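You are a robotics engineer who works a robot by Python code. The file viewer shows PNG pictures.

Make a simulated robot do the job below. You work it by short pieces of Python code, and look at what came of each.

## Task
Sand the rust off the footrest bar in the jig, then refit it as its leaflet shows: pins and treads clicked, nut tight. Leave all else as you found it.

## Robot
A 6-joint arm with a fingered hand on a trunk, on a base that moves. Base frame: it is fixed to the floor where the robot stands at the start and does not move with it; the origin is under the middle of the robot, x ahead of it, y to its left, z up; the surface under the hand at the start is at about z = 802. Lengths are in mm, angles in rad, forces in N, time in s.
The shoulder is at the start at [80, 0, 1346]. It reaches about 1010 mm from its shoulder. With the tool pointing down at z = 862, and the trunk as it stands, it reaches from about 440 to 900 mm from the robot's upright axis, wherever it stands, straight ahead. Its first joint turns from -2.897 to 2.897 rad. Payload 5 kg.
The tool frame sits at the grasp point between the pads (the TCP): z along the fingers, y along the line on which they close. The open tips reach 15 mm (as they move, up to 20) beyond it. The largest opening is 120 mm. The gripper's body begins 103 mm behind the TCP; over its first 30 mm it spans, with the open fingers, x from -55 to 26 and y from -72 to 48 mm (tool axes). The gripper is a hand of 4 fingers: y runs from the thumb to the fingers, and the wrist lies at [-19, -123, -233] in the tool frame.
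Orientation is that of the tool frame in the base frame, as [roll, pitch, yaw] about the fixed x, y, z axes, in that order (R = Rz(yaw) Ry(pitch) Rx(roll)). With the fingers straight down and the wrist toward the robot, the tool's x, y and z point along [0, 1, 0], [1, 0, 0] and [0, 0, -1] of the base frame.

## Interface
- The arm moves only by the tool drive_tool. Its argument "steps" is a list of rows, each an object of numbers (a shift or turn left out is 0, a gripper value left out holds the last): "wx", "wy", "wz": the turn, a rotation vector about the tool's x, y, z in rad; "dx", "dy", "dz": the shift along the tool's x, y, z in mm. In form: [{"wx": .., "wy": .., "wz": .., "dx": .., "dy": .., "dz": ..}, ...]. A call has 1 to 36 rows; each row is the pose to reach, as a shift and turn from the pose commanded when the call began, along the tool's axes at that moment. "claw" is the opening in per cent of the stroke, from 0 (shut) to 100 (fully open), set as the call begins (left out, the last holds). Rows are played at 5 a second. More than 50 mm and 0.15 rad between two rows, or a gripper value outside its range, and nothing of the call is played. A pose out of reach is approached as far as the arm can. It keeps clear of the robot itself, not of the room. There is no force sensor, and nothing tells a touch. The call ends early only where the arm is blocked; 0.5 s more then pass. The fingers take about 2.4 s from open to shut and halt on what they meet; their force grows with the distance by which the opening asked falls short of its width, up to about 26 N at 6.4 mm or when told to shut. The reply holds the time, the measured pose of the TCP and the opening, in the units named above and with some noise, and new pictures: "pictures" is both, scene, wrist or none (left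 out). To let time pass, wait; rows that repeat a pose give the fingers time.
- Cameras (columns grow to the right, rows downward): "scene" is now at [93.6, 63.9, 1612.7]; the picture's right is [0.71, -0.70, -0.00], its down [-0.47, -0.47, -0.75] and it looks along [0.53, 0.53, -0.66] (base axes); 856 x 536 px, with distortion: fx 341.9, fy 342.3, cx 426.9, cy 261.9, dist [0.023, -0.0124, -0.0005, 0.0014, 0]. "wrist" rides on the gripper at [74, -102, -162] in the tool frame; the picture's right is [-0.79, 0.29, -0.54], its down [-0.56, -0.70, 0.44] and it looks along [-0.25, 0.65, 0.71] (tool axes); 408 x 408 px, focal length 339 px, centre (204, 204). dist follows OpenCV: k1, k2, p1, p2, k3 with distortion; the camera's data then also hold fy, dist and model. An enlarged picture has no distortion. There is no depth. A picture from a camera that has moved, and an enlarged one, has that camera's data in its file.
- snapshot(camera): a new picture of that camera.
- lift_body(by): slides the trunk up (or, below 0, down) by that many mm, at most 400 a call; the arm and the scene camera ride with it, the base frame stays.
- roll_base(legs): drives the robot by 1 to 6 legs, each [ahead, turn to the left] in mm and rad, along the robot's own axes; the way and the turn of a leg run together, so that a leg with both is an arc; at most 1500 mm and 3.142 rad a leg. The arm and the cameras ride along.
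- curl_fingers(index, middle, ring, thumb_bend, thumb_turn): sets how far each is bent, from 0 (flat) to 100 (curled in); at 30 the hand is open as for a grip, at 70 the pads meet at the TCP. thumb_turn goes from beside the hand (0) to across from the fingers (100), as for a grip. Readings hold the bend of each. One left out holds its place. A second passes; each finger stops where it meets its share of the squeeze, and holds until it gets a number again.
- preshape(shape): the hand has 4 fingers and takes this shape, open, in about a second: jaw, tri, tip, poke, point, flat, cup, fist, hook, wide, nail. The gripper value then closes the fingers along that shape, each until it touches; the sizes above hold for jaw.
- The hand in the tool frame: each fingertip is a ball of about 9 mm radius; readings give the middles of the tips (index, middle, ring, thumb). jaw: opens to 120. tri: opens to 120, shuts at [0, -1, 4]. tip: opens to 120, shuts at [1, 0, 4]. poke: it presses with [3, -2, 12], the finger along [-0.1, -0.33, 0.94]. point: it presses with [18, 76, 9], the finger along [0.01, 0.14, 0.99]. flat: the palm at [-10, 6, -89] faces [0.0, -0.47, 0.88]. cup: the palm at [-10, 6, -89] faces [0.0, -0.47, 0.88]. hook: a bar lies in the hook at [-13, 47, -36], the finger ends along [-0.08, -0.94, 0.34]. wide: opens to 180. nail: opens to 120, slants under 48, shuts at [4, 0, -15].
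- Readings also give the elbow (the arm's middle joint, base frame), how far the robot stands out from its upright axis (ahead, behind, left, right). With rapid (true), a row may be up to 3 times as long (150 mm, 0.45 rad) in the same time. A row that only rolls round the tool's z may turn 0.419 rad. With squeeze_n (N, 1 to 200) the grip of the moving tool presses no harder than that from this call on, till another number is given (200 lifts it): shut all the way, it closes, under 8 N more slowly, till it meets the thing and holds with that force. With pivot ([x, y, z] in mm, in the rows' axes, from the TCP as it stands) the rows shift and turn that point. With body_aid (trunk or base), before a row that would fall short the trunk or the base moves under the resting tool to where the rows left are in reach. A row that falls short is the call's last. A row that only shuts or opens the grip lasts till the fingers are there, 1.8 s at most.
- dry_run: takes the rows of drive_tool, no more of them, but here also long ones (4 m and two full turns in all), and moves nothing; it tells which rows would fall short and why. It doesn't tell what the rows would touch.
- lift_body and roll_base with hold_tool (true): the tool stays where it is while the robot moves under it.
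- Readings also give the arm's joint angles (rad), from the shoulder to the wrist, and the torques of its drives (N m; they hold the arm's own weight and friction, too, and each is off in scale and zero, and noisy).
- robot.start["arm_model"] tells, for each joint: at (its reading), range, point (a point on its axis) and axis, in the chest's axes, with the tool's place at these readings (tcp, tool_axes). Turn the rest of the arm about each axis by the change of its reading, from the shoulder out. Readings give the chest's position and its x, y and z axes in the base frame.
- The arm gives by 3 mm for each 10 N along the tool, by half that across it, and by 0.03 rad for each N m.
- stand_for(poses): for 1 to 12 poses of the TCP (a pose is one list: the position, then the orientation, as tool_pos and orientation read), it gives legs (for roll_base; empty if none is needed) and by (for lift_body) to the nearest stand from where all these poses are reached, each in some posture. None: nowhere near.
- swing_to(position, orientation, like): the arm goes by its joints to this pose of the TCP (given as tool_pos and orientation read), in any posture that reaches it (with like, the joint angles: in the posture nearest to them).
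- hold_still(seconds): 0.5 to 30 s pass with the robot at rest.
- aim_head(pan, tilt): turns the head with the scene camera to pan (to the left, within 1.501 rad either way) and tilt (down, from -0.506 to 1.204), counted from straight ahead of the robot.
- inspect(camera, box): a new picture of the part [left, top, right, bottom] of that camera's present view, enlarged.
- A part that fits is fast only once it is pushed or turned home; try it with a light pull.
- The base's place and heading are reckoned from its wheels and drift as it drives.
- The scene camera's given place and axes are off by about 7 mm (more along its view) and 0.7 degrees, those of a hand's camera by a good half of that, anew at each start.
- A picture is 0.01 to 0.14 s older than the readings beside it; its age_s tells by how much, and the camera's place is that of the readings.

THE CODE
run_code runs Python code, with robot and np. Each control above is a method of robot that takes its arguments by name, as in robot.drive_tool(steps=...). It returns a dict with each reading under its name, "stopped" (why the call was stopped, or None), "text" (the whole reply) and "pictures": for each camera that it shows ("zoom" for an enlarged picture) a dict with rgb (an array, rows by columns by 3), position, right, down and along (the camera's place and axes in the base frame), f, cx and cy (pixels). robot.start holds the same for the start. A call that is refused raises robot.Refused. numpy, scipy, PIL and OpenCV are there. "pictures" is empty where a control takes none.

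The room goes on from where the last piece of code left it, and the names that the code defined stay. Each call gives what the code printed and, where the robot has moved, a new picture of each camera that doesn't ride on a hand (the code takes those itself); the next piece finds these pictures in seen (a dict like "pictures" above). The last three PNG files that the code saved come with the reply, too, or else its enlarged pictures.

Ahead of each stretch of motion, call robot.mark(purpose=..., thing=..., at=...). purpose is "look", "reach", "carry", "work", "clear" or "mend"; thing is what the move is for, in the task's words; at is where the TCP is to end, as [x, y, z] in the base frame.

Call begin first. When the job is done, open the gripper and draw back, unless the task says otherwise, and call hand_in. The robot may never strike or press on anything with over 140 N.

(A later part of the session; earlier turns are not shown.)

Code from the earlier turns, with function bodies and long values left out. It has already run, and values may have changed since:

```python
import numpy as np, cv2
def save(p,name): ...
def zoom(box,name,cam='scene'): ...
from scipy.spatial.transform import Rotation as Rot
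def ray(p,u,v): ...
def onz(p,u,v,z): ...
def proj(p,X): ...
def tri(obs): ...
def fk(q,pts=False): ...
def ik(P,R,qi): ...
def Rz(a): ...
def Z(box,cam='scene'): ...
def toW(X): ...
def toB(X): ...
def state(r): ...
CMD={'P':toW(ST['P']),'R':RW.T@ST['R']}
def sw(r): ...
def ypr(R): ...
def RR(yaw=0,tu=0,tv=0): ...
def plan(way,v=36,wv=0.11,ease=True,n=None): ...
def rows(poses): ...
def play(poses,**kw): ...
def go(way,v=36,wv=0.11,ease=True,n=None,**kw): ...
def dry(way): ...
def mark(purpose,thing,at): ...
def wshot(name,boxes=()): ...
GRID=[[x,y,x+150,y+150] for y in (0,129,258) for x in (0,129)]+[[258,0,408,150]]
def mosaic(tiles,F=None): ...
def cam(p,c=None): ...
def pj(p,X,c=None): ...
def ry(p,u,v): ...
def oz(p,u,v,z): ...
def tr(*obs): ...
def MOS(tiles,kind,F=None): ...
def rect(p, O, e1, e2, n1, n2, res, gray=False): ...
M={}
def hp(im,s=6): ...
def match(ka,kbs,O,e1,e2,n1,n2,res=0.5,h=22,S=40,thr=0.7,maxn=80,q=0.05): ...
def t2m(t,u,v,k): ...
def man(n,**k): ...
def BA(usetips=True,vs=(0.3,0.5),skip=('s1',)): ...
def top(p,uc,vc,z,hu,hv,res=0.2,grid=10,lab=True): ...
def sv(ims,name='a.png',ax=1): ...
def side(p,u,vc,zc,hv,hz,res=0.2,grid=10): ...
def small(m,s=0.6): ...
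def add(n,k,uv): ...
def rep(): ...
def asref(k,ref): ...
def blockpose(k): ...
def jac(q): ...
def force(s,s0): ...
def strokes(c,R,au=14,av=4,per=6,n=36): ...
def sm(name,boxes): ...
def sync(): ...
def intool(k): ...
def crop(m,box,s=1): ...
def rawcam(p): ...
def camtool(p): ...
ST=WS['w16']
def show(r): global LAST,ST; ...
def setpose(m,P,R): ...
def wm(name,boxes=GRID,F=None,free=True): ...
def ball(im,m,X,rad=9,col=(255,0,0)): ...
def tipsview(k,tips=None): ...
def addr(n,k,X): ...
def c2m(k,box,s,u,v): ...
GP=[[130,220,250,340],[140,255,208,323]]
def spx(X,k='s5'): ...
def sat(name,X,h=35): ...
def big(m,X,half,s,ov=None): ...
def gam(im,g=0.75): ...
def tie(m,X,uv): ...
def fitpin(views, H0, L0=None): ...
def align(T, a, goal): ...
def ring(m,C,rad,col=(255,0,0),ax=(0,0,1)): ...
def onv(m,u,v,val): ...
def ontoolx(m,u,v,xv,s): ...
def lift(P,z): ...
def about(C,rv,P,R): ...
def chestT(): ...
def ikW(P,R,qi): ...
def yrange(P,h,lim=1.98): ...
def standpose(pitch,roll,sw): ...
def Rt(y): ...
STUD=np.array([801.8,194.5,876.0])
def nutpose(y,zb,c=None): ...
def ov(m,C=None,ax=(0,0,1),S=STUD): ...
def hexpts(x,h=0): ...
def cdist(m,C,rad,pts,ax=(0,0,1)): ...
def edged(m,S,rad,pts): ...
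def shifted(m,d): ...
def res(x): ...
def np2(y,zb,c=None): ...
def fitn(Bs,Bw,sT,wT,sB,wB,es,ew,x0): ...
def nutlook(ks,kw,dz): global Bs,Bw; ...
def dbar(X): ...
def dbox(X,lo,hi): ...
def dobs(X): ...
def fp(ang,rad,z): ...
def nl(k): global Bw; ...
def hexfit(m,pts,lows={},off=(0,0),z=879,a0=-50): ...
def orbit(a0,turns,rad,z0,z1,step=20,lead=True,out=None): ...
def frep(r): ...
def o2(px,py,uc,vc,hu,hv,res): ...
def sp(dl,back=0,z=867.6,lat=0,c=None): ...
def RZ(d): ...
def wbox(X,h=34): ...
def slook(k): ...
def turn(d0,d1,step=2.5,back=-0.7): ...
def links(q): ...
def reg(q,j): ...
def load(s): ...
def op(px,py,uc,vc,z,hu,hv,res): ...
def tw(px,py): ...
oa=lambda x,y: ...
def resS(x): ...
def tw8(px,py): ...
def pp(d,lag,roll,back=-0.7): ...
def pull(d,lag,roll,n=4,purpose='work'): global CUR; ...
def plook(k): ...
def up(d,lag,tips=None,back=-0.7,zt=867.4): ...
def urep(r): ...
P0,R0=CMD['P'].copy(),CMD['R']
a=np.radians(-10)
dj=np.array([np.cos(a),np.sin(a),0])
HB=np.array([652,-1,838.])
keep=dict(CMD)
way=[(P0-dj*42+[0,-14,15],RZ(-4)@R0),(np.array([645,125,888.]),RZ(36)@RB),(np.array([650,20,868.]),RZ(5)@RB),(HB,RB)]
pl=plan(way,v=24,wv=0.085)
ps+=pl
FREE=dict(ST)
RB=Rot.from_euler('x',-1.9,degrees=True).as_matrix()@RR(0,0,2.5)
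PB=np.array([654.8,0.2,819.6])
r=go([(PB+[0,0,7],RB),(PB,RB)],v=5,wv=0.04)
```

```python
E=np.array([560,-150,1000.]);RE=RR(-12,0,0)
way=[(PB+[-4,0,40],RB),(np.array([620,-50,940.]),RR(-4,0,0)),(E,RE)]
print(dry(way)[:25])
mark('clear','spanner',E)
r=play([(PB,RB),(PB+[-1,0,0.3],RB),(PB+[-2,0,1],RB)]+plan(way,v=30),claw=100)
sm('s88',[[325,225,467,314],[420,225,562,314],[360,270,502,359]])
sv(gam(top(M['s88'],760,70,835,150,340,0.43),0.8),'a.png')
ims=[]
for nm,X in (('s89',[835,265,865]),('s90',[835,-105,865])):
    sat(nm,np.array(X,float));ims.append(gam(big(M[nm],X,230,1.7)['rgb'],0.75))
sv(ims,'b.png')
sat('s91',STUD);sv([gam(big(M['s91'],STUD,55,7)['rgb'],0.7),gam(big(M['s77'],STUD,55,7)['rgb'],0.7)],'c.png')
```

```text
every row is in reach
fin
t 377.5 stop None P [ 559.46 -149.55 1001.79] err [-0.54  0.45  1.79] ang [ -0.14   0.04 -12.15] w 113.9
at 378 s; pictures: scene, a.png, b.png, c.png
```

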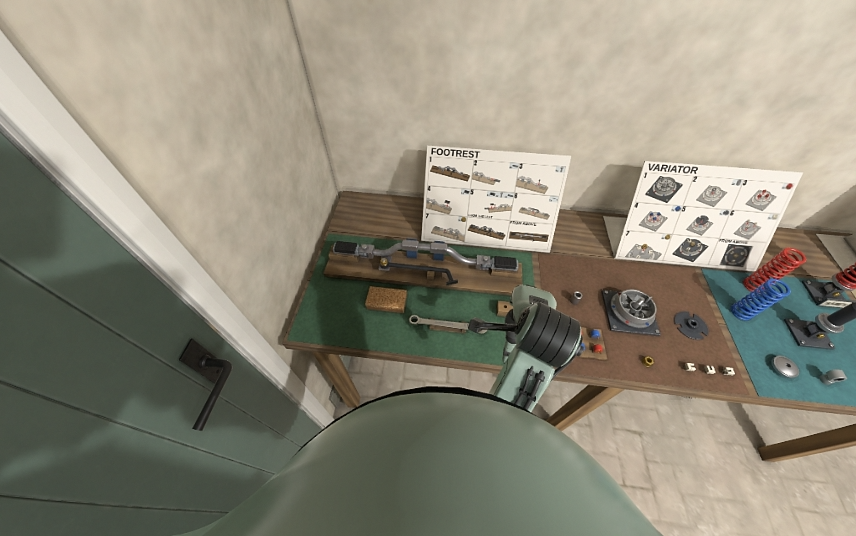

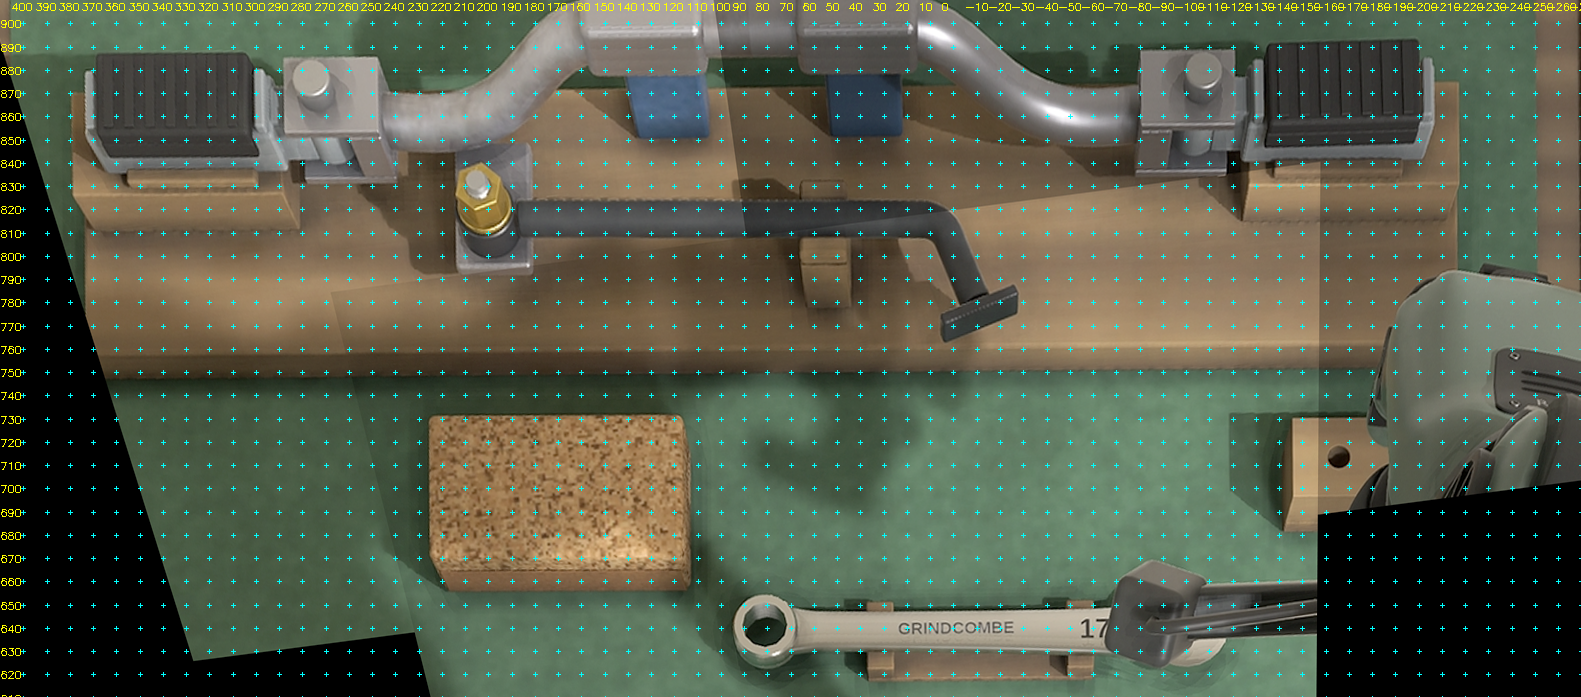

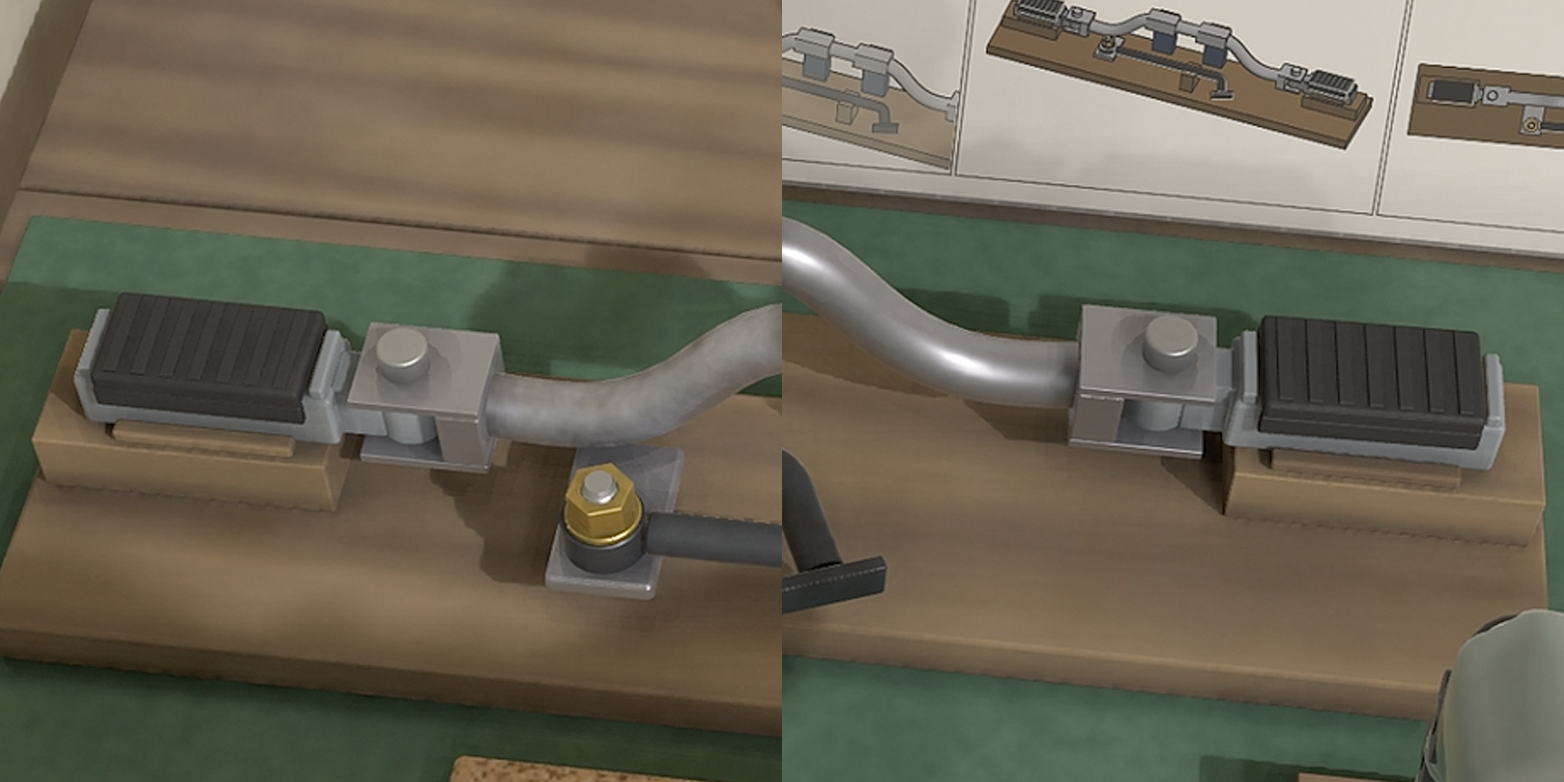

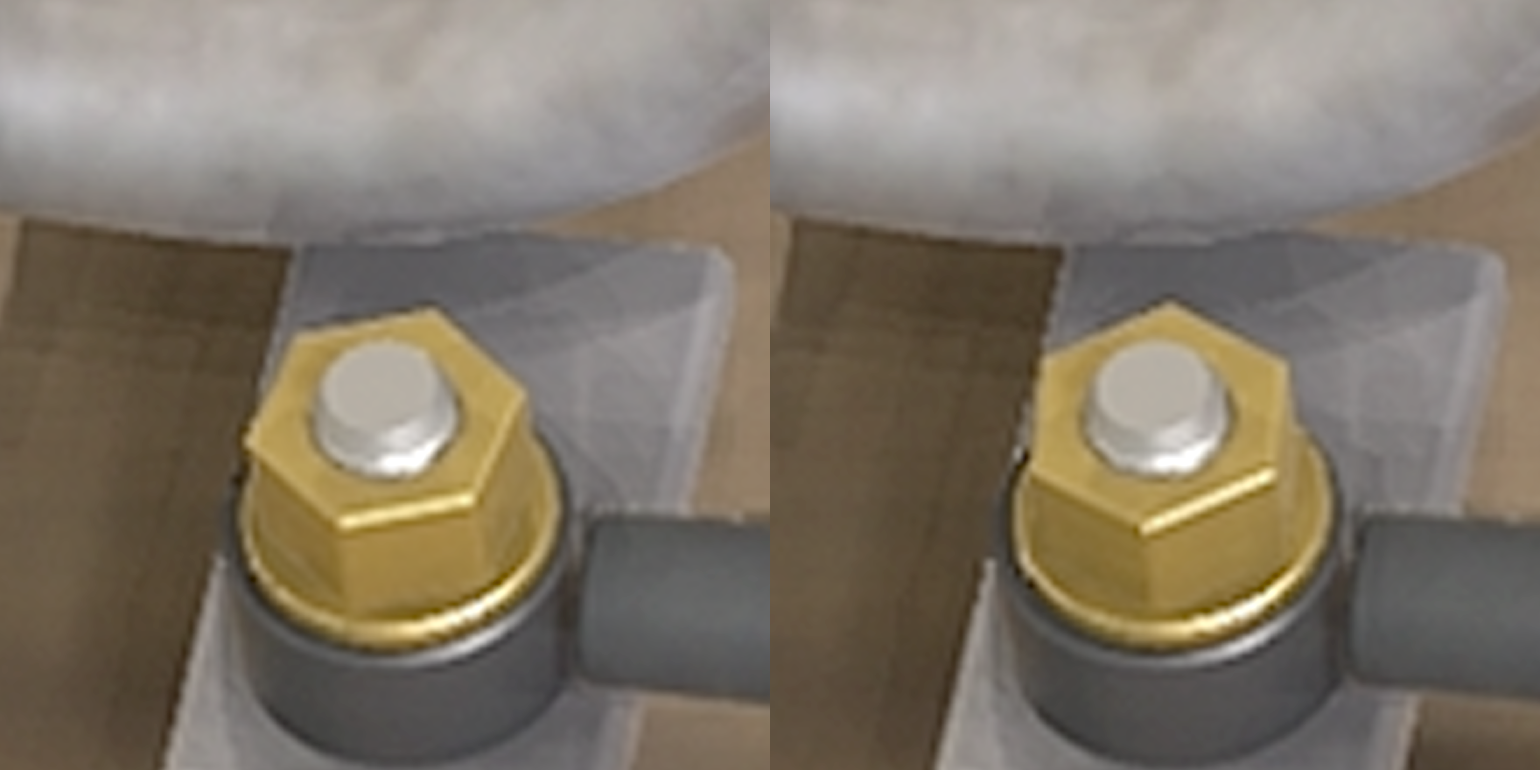

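```python
sv([gam(top(M[k],845,80,868,65,300,0.385,grid=False) if False else top(M[k],845,80,868,65,300,0.385),0.8) for k in ('s1','s88')],'a.png',ax=0)
sv([gam(top(M[k],700,20,825,90,260,0.335),0.8) for k in ('s1','s88')],'b.png',ax=0)
```

```text
at 378 s; pictures: a.png, b.png
```

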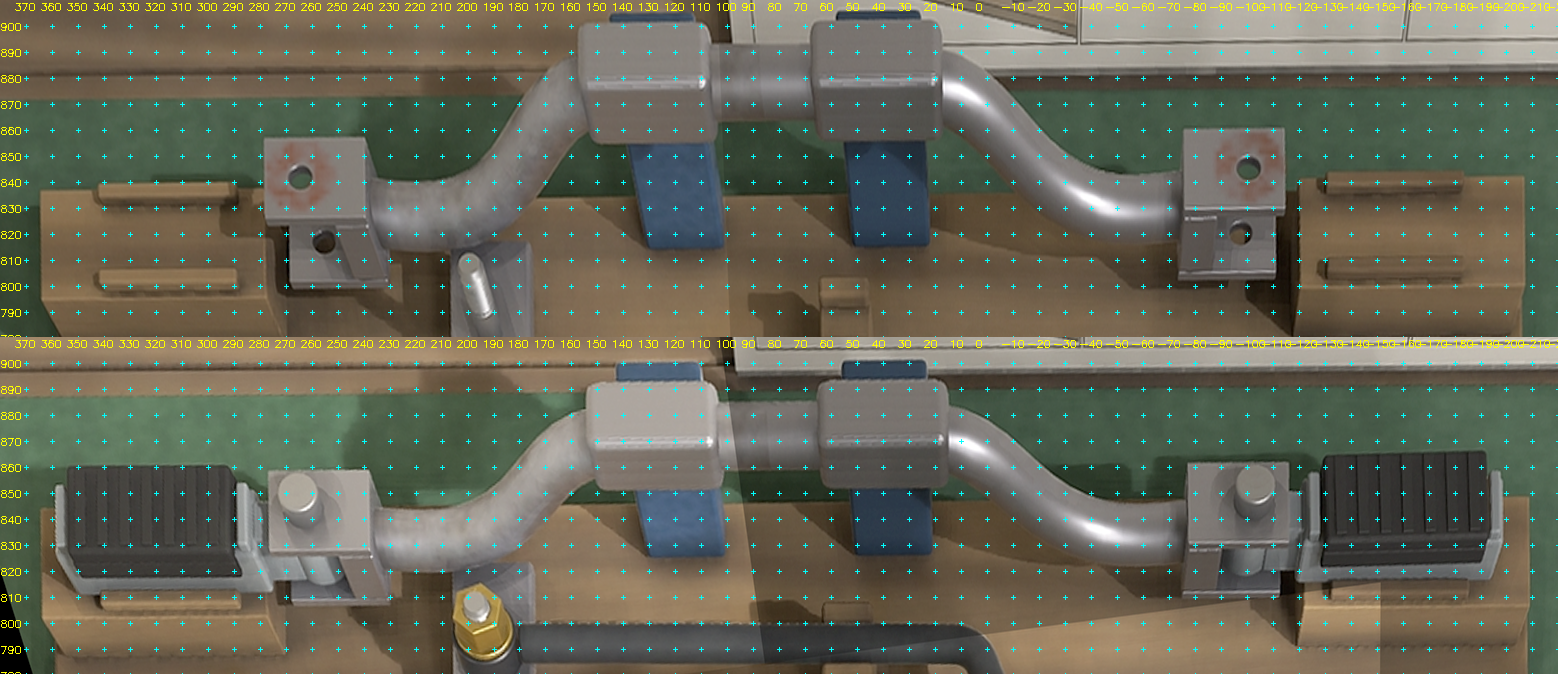

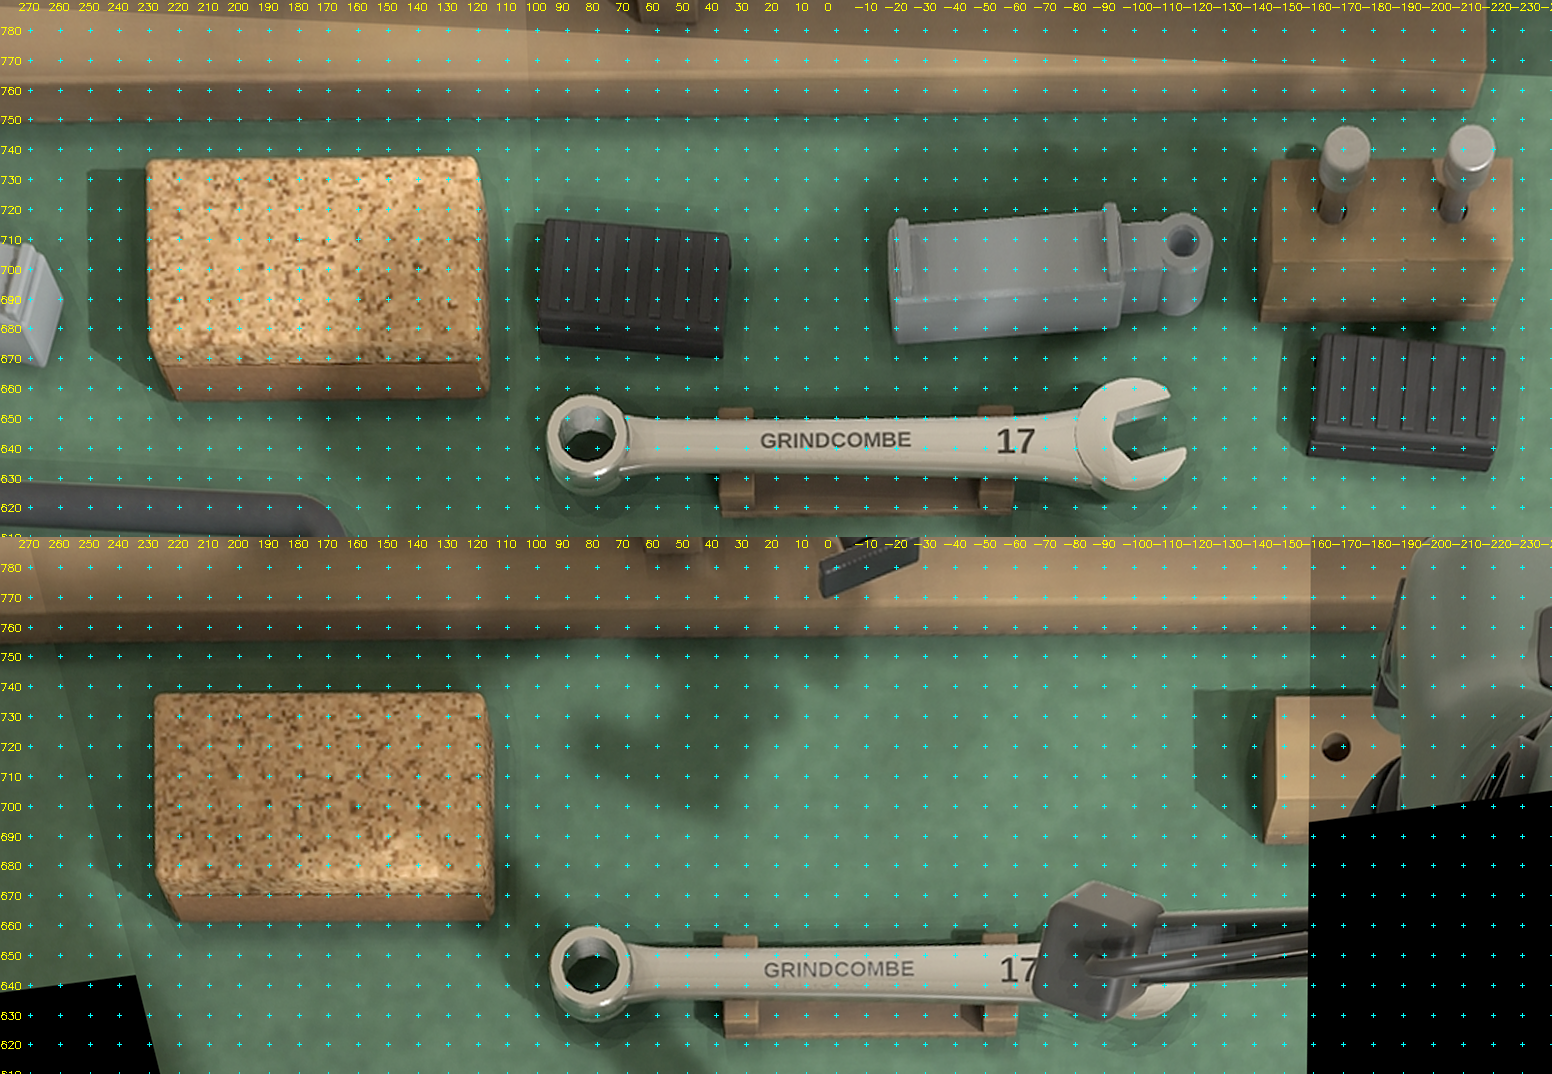

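Request:
hand_in()

```text
Handed in.
```

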